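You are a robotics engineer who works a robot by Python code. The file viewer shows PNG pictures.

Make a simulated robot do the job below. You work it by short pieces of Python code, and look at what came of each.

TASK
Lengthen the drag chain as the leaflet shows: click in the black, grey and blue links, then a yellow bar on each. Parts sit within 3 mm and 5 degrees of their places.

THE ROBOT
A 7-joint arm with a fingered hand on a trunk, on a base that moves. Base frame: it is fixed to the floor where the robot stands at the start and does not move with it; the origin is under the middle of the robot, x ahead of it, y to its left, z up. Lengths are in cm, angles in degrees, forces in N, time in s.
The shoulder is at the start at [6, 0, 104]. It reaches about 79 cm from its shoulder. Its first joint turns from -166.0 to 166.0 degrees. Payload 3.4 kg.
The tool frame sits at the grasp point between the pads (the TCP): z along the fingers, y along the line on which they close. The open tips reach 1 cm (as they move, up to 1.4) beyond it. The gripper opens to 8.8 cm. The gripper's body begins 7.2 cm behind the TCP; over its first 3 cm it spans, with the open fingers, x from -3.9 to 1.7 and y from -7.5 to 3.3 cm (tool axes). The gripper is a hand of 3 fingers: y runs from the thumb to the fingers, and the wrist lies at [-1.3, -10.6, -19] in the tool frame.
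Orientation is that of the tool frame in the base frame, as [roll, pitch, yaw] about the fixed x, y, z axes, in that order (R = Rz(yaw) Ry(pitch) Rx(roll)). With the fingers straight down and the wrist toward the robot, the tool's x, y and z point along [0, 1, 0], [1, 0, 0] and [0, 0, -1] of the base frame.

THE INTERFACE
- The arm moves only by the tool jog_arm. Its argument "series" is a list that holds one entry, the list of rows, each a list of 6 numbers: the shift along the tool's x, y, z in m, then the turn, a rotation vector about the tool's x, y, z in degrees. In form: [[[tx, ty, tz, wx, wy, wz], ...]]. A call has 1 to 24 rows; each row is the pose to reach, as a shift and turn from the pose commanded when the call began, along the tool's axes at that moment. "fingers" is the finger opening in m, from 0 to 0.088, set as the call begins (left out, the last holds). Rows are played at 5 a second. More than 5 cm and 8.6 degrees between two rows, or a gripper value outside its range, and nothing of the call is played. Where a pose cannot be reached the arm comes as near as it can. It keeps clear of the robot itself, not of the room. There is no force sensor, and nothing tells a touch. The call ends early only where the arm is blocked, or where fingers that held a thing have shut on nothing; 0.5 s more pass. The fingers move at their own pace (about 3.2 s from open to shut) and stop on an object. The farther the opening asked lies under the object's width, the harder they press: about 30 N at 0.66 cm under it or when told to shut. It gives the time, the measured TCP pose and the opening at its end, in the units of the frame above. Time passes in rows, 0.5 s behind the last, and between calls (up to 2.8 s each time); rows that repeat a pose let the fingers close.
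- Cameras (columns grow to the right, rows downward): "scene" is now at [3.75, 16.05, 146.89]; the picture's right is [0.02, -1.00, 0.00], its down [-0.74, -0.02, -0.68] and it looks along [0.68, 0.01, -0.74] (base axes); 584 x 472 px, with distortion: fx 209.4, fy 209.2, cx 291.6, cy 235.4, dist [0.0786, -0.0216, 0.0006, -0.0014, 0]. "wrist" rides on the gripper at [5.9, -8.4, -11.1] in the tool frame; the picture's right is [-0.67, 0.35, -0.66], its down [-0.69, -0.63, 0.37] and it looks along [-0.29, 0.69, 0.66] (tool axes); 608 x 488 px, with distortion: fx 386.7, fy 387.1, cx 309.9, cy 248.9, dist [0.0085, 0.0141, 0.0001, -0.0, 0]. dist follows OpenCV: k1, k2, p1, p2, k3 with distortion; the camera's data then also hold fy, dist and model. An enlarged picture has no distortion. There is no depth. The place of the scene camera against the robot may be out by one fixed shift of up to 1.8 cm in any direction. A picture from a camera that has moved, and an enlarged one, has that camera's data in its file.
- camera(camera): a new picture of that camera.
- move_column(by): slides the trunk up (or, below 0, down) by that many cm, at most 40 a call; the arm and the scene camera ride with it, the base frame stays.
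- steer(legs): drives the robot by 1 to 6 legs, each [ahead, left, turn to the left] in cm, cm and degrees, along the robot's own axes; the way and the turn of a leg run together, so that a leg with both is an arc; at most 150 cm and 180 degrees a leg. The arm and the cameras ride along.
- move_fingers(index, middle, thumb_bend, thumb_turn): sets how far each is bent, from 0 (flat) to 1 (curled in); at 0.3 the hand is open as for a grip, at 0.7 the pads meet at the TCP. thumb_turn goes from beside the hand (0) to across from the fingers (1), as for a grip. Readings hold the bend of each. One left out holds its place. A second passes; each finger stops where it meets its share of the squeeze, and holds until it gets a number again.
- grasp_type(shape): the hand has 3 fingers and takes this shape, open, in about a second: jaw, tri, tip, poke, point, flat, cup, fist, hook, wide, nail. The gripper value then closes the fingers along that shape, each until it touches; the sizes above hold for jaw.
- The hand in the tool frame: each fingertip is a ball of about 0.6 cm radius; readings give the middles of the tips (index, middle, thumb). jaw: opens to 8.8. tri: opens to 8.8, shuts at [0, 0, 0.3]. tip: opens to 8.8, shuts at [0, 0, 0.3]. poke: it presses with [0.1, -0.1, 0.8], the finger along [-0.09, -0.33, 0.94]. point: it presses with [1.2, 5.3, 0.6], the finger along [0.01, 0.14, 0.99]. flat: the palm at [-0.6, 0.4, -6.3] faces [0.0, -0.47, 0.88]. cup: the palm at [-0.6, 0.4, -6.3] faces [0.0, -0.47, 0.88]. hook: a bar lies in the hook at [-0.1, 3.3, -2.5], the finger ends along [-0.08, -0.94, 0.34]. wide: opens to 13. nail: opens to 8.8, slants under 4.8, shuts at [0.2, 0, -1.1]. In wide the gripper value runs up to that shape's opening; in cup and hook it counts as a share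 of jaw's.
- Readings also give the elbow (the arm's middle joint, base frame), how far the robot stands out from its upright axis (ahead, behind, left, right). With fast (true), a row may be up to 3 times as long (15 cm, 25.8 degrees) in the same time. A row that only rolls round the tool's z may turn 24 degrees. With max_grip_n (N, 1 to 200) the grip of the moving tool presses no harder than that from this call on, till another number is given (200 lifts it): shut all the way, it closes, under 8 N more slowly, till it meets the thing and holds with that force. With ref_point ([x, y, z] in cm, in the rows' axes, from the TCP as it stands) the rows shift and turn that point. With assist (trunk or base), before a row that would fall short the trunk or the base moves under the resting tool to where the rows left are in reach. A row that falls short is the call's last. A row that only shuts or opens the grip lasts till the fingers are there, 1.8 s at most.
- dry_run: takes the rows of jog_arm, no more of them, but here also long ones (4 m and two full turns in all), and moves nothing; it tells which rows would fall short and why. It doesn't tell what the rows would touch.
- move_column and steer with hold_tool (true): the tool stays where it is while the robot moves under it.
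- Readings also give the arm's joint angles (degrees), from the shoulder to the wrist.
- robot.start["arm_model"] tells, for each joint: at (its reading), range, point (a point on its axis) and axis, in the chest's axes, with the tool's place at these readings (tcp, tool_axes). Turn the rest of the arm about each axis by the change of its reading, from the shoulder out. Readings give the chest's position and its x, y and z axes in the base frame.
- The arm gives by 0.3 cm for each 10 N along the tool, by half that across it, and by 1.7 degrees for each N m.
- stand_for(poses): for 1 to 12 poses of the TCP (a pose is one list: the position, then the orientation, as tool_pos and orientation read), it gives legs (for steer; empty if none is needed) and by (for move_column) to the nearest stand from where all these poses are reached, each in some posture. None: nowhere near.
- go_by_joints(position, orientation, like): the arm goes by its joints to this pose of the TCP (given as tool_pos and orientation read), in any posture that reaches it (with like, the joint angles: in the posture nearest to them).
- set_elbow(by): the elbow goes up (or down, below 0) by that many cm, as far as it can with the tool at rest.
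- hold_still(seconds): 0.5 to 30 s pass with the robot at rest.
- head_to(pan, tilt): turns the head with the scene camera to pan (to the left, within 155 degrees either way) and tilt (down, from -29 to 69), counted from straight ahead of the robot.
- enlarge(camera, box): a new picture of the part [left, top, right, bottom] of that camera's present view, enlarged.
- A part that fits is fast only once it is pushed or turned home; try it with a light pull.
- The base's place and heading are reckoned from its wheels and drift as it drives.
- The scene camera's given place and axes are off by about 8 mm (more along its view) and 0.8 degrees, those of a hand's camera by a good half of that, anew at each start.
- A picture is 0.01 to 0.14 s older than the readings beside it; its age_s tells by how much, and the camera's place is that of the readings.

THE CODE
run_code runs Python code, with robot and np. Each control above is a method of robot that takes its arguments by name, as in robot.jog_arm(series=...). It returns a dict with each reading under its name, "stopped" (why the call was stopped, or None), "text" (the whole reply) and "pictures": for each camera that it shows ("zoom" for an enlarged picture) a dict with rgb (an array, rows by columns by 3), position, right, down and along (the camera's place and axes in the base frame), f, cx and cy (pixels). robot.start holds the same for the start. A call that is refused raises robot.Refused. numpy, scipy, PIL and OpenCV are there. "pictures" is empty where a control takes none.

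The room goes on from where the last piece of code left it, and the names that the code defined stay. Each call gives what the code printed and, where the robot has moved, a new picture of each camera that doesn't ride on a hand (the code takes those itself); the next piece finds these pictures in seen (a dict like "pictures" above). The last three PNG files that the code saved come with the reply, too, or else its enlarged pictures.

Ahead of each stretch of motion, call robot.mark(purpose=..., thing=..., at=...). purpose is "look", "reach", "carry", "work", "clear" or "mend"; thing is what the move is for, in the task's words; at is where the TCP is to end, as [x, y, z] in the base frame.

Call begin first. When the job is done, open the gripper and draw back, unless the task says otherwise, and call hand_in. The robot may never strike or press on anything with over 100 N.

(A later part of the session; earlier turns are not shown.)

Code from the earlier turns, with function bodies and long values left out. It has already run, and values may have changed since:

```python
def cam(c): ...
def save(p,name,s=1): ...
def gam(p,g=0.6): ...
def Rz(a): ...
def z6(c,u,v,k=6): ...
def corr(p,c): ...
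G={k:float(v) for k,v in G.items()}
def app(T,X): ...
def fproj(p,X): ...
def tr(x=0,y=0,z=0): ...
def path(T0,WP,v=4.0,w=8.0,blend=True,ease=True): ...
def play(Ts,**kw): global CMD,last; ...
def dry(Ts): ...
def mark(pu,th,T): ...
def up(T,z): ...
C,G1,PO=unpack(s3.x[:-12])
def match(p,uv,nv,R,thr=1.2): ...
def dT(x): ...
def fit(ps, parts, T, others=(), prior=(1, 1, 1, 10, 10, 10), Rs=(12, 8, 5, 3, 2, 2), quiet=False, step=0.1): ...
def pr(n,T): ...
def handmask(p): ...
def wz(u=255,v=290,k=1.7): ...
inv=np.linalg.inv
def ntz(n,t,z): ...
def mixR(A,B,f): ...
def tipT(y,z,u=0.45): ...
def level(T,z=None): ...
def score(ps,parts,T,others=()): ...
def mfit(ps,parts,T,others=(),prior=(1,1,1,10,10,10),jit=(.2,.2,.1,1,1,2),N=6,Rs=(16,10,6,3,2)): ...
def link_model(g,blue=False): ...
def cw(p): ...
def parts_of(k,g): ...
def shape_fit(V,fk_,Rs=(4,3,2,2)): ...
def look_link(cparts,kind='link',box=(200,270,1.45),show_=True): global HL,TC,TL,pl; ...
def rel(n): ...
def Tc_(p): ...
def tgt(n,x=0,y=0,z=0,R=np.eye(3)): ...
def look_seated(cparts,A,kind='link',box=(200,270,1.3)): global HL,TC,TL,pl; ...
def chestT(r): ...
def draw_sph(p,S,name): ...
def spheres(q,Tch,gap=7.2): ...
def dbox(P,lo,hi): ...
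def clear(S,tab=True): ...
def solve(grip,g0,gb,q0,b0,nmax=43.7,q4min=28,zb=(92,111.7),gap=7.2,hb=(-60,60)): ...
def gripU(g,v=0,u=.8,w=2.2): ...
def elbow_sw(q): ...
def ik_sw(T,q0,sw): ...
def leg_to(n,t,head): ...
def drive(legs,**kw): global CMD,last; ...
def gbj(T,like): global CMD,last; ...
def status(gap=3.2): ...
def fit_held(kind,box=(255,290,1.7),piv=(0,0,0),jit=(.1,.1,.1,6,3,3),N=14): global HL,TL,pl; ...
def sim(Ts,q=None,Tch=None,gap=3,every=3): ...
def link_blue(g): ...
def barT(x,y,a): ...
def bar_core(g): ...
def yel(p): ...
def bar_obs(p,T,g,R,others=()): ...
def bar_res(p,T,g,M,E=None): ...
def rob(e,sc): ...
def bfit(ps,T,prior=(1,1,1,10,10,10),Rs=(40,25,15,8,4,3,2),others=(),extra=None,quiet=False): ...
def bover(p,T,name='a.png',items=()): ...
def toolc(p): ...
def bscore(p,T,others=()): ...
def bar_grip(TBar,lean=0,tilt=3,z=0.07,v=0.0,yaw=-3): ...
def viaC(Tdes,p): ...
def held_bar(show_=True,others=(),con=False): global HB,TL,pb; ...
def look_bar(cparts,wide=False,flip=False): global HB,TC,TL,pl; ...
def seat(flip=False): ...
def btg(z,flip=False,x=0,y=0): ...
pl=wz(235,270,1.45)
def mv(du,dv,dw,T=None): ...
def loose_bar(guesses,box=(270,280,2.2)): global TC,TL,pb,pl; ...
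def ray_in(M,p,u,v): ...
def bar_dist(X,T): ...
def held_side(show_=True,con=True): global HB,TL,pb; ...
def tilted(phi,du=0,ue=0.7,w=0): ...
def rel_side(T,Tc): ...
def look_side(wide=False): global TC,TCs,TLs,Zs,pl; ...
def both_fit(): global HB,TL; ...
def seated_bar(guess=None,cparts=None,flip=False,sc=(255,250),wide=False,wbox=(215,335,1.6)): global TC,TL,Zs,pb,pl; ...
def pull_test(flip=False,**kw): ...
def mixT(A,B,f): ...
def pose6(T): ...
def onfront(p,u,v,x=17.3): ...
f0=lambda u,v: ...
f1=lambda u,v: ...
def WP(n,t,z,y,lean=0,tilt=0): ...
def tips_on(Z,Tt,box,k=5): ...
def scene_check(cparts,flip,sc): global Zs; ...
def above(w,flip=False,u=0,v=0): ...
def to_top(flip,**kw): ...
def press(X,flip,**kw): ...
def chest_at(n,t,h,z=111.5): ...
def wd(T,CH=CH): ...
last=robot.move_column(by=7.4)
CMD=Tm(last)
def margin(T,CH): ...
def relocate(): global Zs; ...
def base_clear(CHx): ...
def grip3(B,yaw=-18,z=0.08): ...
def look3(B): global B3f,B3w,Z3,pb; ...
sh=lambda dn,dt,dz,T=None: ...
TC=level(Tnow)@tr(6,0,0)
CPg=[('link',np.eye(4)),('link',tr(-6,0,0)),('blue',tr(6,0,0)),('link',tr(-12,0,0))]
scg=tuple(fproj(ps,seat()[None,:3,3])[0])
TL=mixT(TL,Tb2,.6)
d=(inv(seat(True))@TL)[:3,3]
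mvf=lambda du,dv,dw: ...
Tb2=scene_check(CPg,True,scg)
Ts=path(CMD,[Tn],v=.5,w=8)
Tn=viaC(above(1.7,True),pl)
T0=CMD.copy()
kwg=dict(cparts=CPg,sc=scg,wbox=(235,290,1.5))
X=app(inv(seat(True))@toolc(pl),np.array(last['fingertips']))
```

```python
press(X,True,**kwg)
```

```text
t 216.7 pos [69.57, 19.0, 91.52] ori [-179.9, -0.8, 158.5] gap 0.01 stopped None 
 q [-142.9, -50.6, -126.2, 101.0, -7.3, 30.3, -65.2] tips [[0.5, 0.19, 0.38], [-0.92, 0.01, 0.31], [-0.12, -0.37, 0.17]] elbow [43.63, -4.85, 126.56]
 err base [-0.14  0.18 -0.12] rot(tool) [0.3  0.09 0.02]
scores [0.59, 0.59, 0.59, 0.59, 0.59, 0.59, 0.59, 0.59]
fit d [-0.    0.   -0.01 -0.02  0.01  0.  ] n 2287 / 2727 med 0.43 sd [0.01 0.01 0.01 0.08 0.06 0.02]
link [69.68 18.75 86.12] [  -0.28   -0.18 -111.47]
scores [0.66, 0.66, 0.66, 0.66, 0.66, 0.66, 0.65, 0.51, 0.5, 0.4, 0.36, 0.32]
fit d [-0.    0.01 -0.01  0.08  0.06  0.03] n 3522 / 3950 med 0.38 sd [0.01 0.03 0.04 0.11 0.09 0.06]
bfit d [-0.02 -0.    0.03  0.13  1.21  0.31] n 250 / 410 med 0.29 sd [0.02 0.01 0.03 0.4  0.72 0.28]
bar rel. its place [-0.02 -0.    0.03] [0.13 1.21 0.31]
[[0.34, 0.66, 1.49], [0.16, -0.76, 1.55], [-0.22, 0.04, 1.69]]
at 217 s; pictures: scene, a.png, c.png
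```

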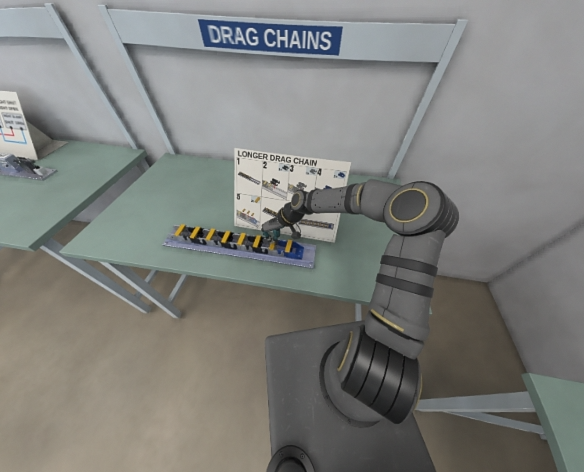

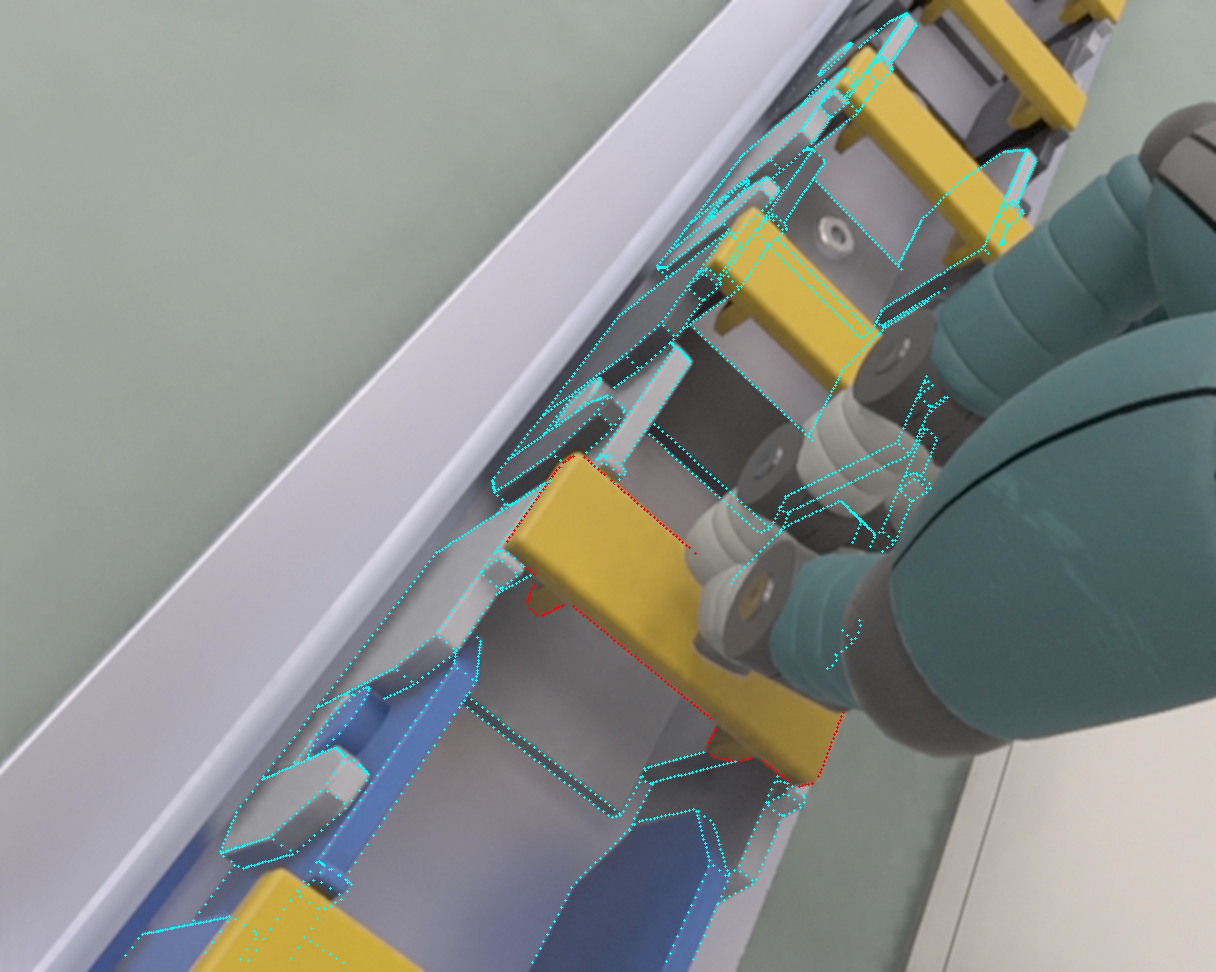

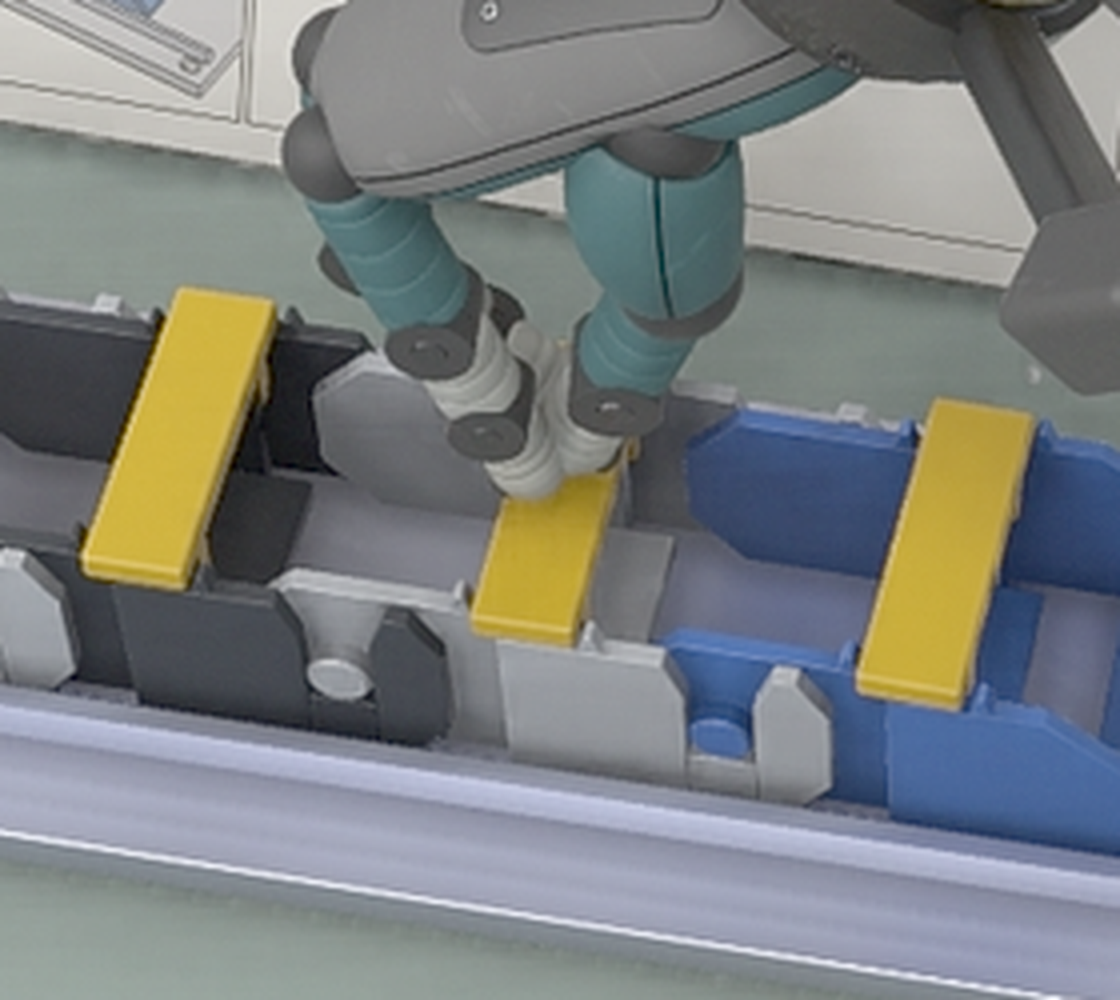

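```python
D=pull_test(True,**kwg)
```

```text
t 218.5 pos [69.43, 18.74, 90.1] ori [-179.9, -0.3, 158.5] gap 2.11 stopped None 
 q [-143.0, -52.3, -127.1, 101.6, -8.4, 28.2, -65.9] tips [[0.45, 1.64, 0.21], [-0.86, 1.74, 0.33], [0.0, -1.83, 0.27]] elbow [44.24, -5.2, 125.81]
 err base [-0.3   0.01 -0.13] rot(tool) [0.31 0.11 0.01]
t 219.8 pos [69.45, 18.79, 90.12] ori [-179.9, -0.3, 158.5] gap 0.92 stopped None 
 q [-143.0, -52.4, -127.0, 101.5, -8.4, 28.2, -65.9] tips [[0.57, 1.22, 0.36], [-0.86, 1.29, 0.3], [0.01, -1.17, 0.3]] elbow [44.24, -5.2, 125.81]
 err base [-0.28  0.06 -0.11] rot(tool) [0.31 0.11 0.01]
t 220.5 pos [69.58, 18.74, 90.27] ori [-179.9, -0.3, 158.5] gap 0.89 stopped None 
 q [-142.9, -52.1, -126.9, 101.6, -8.4, 28.4, -65.8] tips [[0.49, 1.37, 0.42], [-0.86, 1.29, 0.3], [0.01, -1.17, 0.3]] elbow [44.14, -5.21, 125.63]
 err base [-0.15  0.01 -0.26] rot(tool) [0.31 0.11 0.01]
scores [0.57, 0.57, 0.57, 0.57, 0.57, 0.57, 0.57, 0.57]
fit d [-0.    0.   -0.    0.03  0.    0.  ] n 2131 / 2625 med 0.46 sd [0.01 0.01 0.01 0.08 0.06 0.03]
link [69.58 18.66 86.17] [  -0.24   -0.16 -111.4 ]
scores [0.63, 0.63, 0.63, 0.63, 0.63, 0.62, 0.6, 0.39, 0.38, 0.34, 0.34, 0.29]
fit d [-0.    0.01 -0.01  0.09  0.04  0.02] n 3417 / 3926 med 0.39 sd [0.01 0.03 0.04 0.11 0.09 0.06]
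bfit d [-0.03  0.01  0.03  0.53  1.5   0.7 ] n 206 / 411 med 0.36 sd [0.02 0.01 0.03 0.6  0.93 0.47]
bar rel. its place [-0.03  0.01  0.03] [0.54 1.5  0.71]
[[1.34, 0.66, 0.16], [1.26, -0.69, 0.28], [-1.2, 0.18, 0.28]]
at 221 s; pictures: scene, a.png, c.png
```

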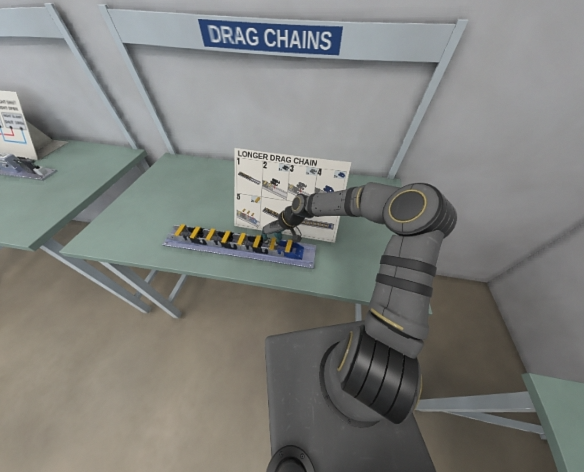

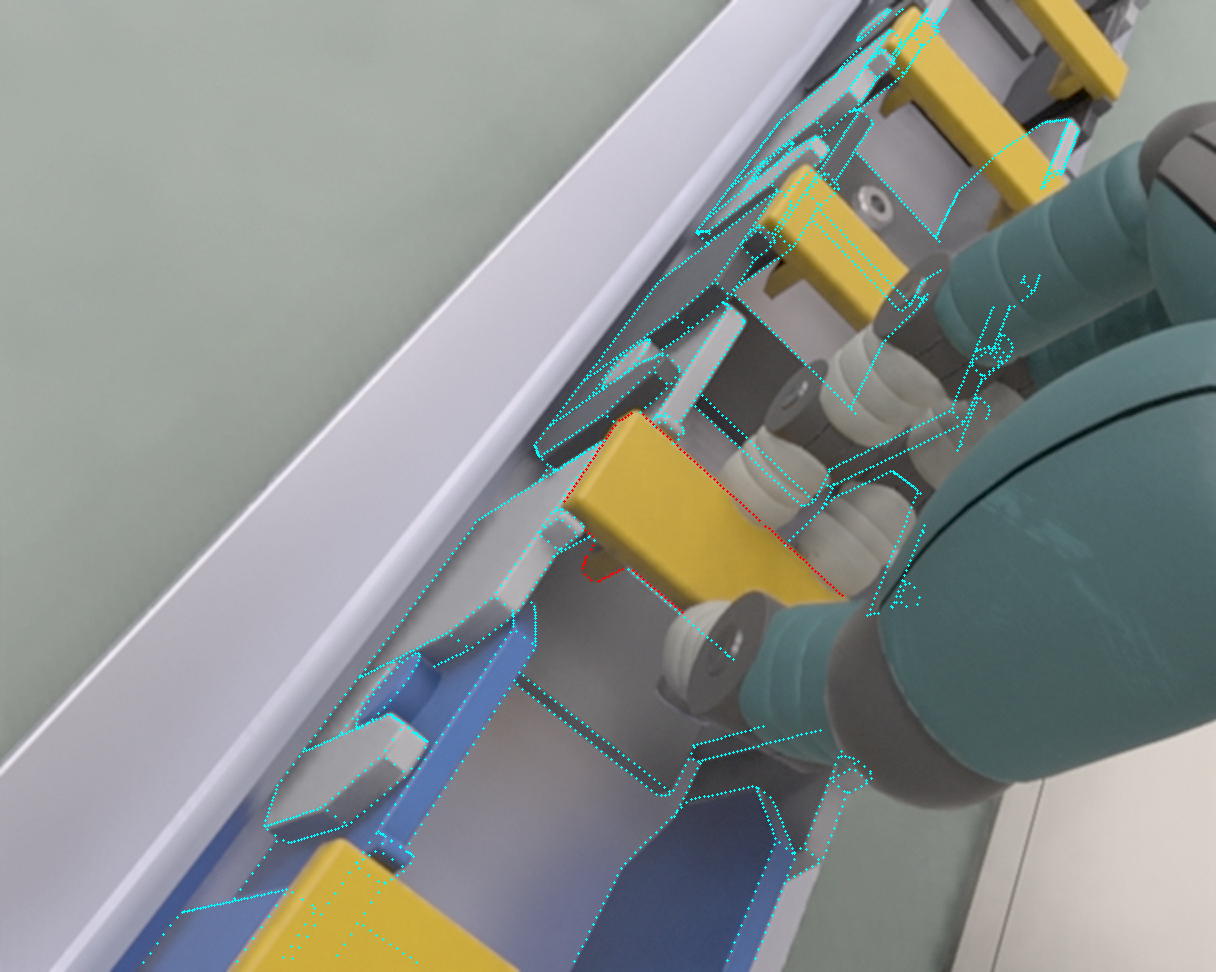

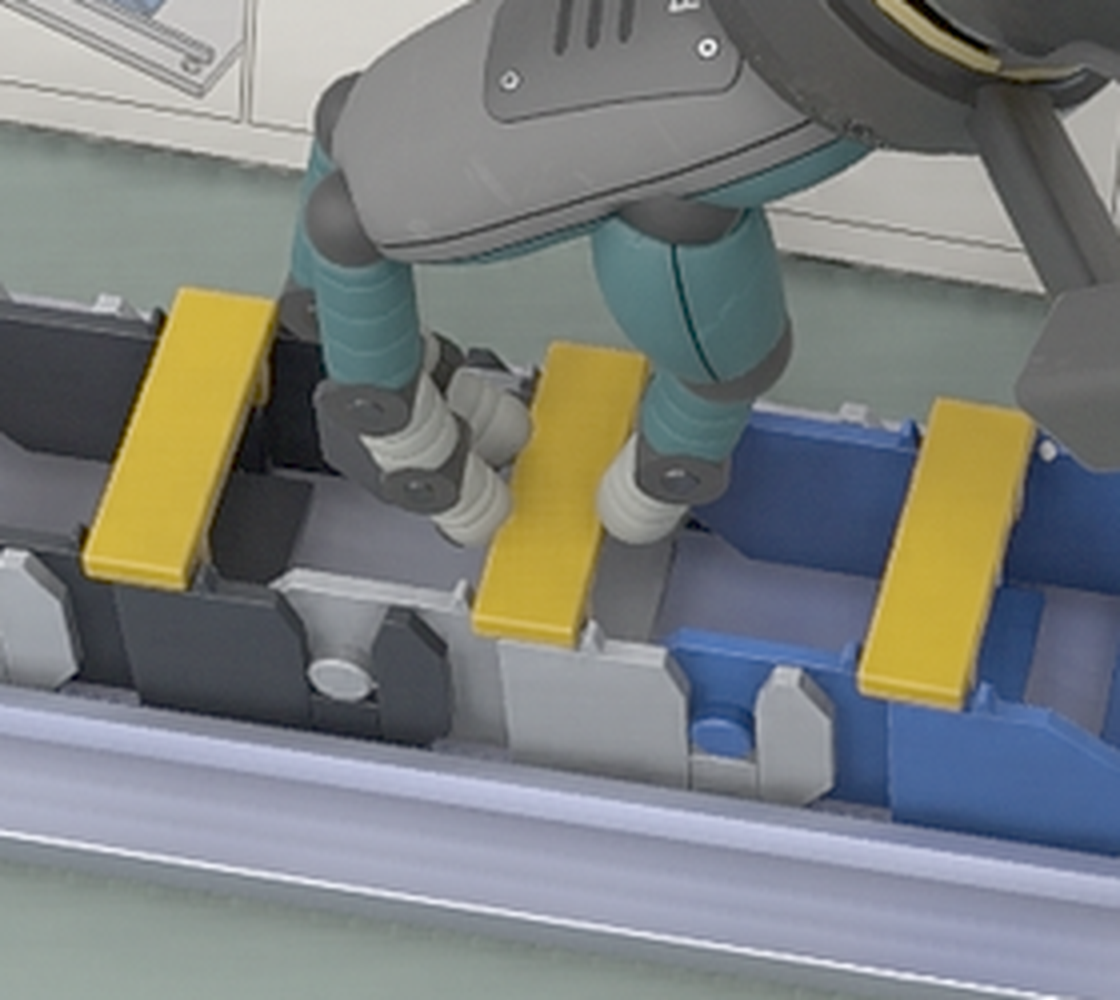

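```python
T0=up(CMD,-0.2);Te=sh(-7,-15,14,T0);Te[:3,:3]=Rz(-10)@Te[:3,:3]
Ts=[T0,T0,T0]+path(T0,[up(T0,3.5),Te],v=[1.2,4])
sim(Ts,gap=4.5,every=3)
mark('clear','yellow bar',Te)
play(Ts,fingers=0.05,max_grip_n=200);status(5)
ps=corr(cam('scene'),C['s']);u,v=fproj(ps,(TC@tr(-4,0,2))[None,:3,3])[0]
Zs=corr(z6('scene',u,v,5.5),C['s']);save(gam(Zs),'s.png',2)
pw=corr(cam('wrist'),C['w']);u,v=fproj(pw,(TC@tr(-3,0,2))[None,:3,3])[0];pl=wz(u,v,3);save(gam(pl),'w.png',2)
bars=lambda T:[('bar',T@tr(d,0,G['H'])) for d in (-18,-12,-6,0,6)]
old=[('link',tr(-12,0,0)),('link',tr(-18,0,0))];new=[('link',tr(-6,0,0)),('link',np.eye(4)),('blue',tr(6,0,0))]
Tw=mfit([pl],old+new,TC,others=bars(TC),jit=(.3,.3,.2,.1,.1,.3),prior=(1,1,1,1,1,2),N=24,Rs=(12,8,5,3,2))
Ts_=mfit([Zs],old+new,TC,others=bars(TC),jit=(.3,.3,.1,.1,.1,.2),prior=(.5,.5,.15,.3,.3,1),N=12,Rs=(8,5,3,2))
A=Tw@inv(Ts_);Z=dict(Zs);Z['position']=app(A,np.array(Zs['position'])[None])[0]
for k in ('right','down','along'): Z[k]=A[:3,:3]@np.array(Zs[k])
import io,contextlib
allp=old+new
for name,i in (('old',0),('old2',1),('black',2),('grey',3),('blue',4)):
    k,A_=allp[i]
    with contextlib.redirect_stdout(io.StringIO()):
        T=mfit([pl,Z],[(k,np.eye(4))],Tw@A_,others=bars(Tw)+[(k2,Tw@A2) for j,(k2,A2) in enumerate(allp) if j!=i],jit=(.1,.1,.1,.5,.5,.5),prior=(1,1,1,5,5,5),N=6,Rs=(6,4,3,2))
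        B=bfit([pl,Z],Tw@A_@tr(0,0,G['H']),(1,1,1,10,10,10),Rs=(8,4,3,2))
    pr(name+' link',inv(Tw@A_)@T);pr('   its bar',inv(Tw@A_@tr(0,0,G['H']))@B)
```

```text
0 [-143.  -52. -127.  101.   -8.   28.  -66.] 0.0 -0.9 27 3
3 [-143.  -52. -126.  101.   -8.   29.  -66.] 0.0 -0.3 27 3
6 [-136.  -45. -121.  106.   -5.   32.  -65.] 0.0 3.8 26 3
9 [-98. -32. -96. 123.   3.  38. -69.] 0.0 10.6 26 3
11 [-74. -33. -78. 128.   2.  44. -68.] 0.0 15.6 26 3
t 223.5 pos [57.46, 7.05, 104.34] ori [179.8, -0.3, 148.7] gap 5.06 stopped None 
 q [-71.2, -30.3, -76.7, 128.2, 6.9, 44.4, -72.4] tips [[0.65, 3.12, 0.21], [-0.91, 3.11, 0.32], [0.02, -3.12, 0.27]] elbow [24.24, -6.33, 134.53]
 err base [-0.44 -0.1   0.01] rot(tool) [ 0.01  0.11 -0.19]
swivel -32.0 clear 15.7 26 3 tcp [ 51.31  26.82 104.34]
scores [0.66, 0.66, 0.66, 0.66, 0.66, 0.66, 0.66, 0.66, 0.66, 0.66, 0.43, 0.36, 0.35, 0.35, 0.34, 0.33, 0.33, 0.31, 0.31, 0.3, 0.29, 0.29, 0.26, 0.26]
fit d [-0.01  0.01 -0.01  0.07  0.    0.01] n 2564 / 2780 med 0.48 sd [0.02 0.01 0.03 0.08 0.05 0.03]
scores [0.74, 0.74, 0.74, 0.74, 0.74, 0.74, 0.73, 0.44, 0.41, 0.41, 0.4, 0.33]
fit d [-0.    0.01 -0.01  0.09  0.05  0.02] n 3981 / 4109 med 0.37 sd [0.01 0.03 0.04 0.11 0.08 0.06]
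old link [-0.   -0.    0.01] [-0.04 -0.07  0.15]
   its bar [ 0.01 -0.01  0.06] [-0.39 -0.15 -0.1 ]
old2 link [-0.01  0.01 -0.02] [ 0.1   0.17 -0.04]
   its bar [-0.03  0.03 -0.03] [ 0.6   1.1  -0.27]
black link [ 0.02 -0.01  0.02] [-0.04 -0.11  0.18]
   its bar [ 0.01 -0.02  0.06] [ 0.26  0.03 -0.04]
grey link [-0.02  0.02 -0.02] [-0.12 -0.06 -0.08]
   its bar [-0.03  0.03 -0.  ] [0.02 0.02 0.06]
blue link [ 0.05 -0.06  0.05] [-0.15 -0.37 -0.52]
   its bar [-0.02 -0.02  0.  ] [ 0.42 -0.66 -1.91]
at 223 s; pictures: scene, s.png, w.png
```

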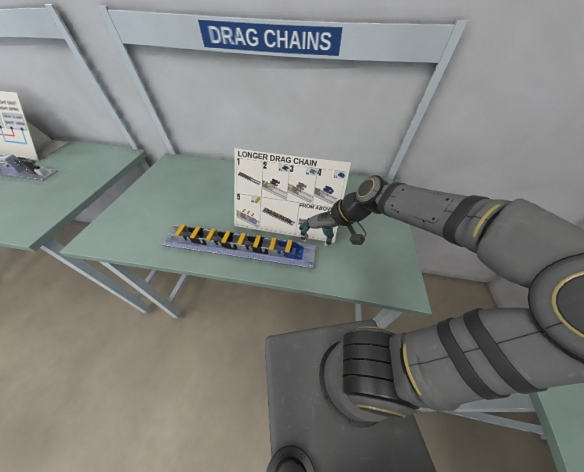

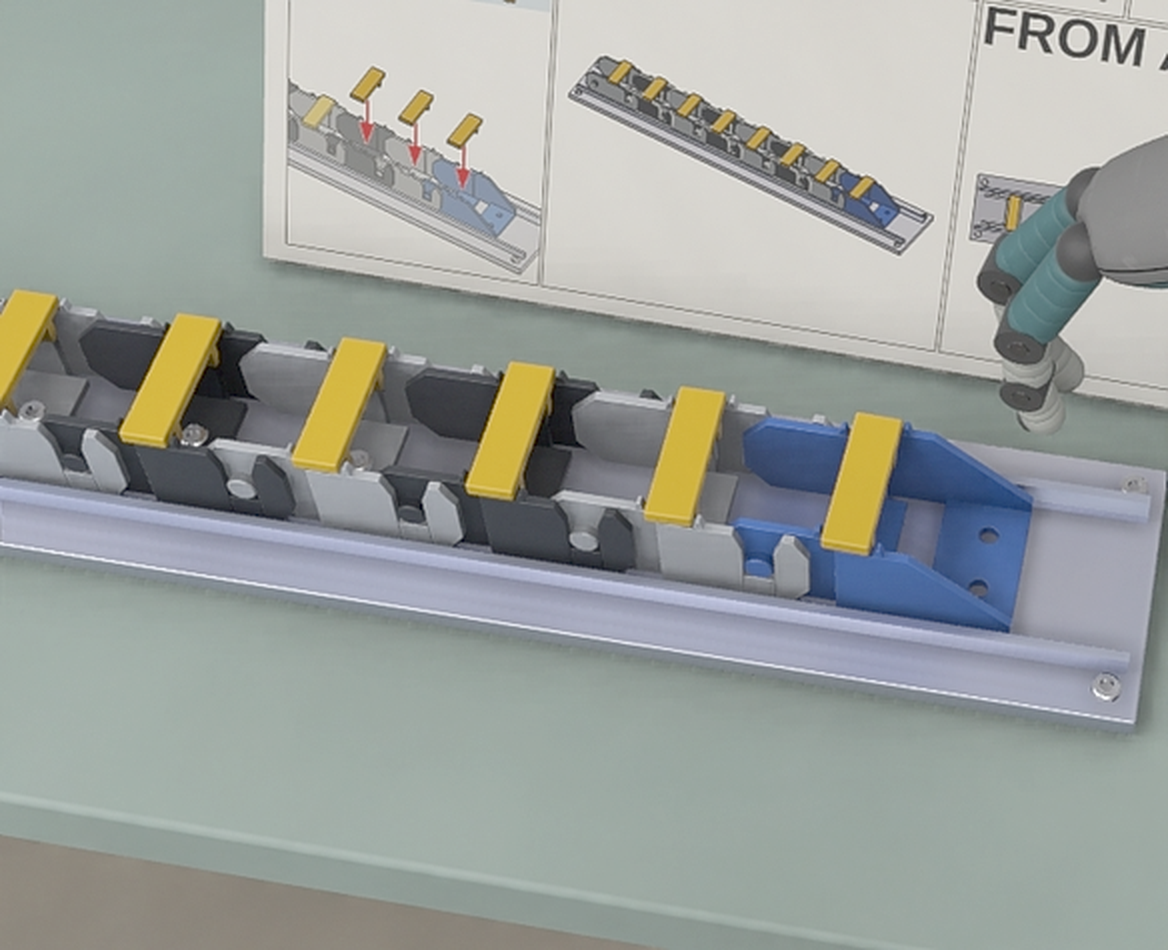

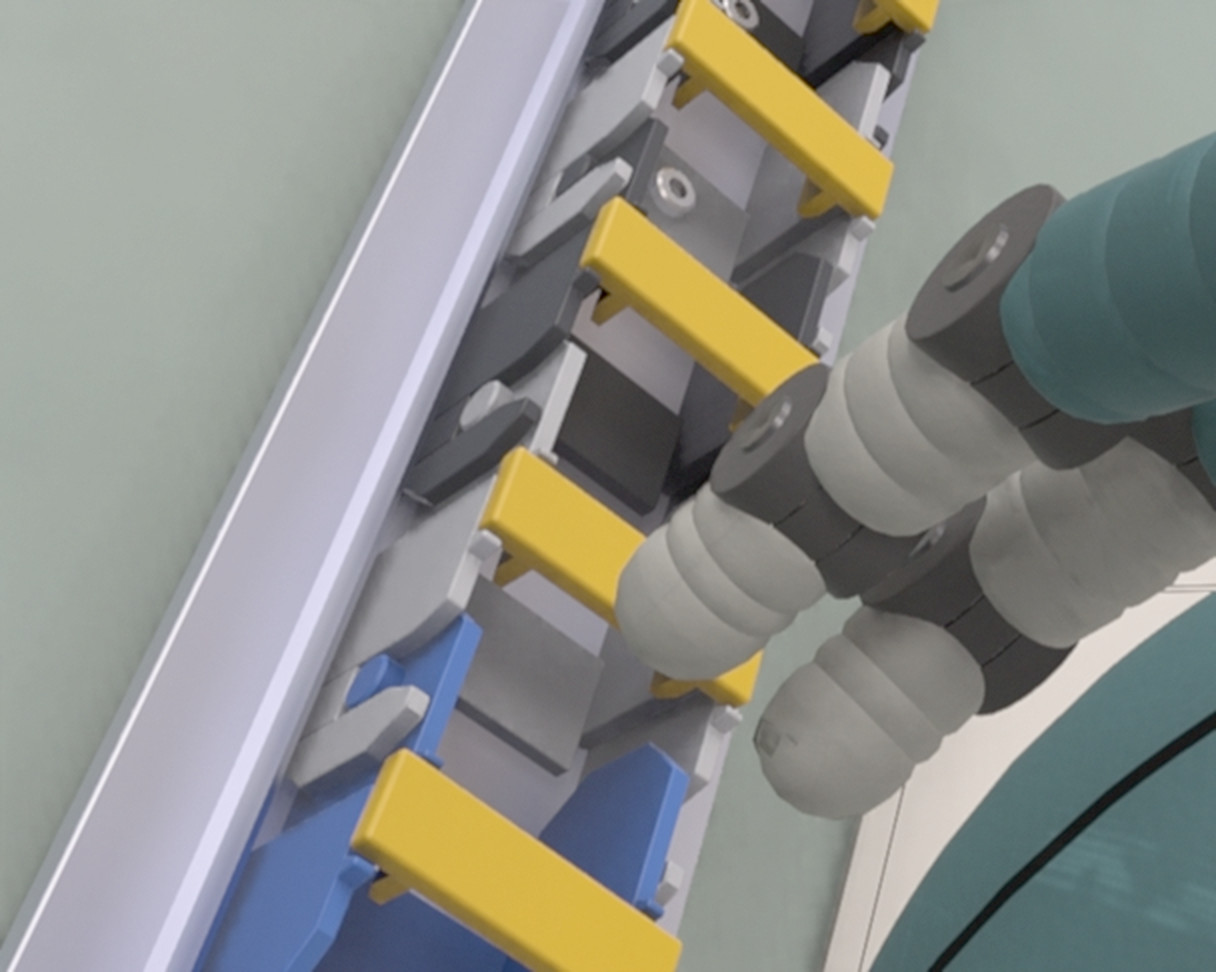

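Request:
hand_in()

```text
Handed in.
```

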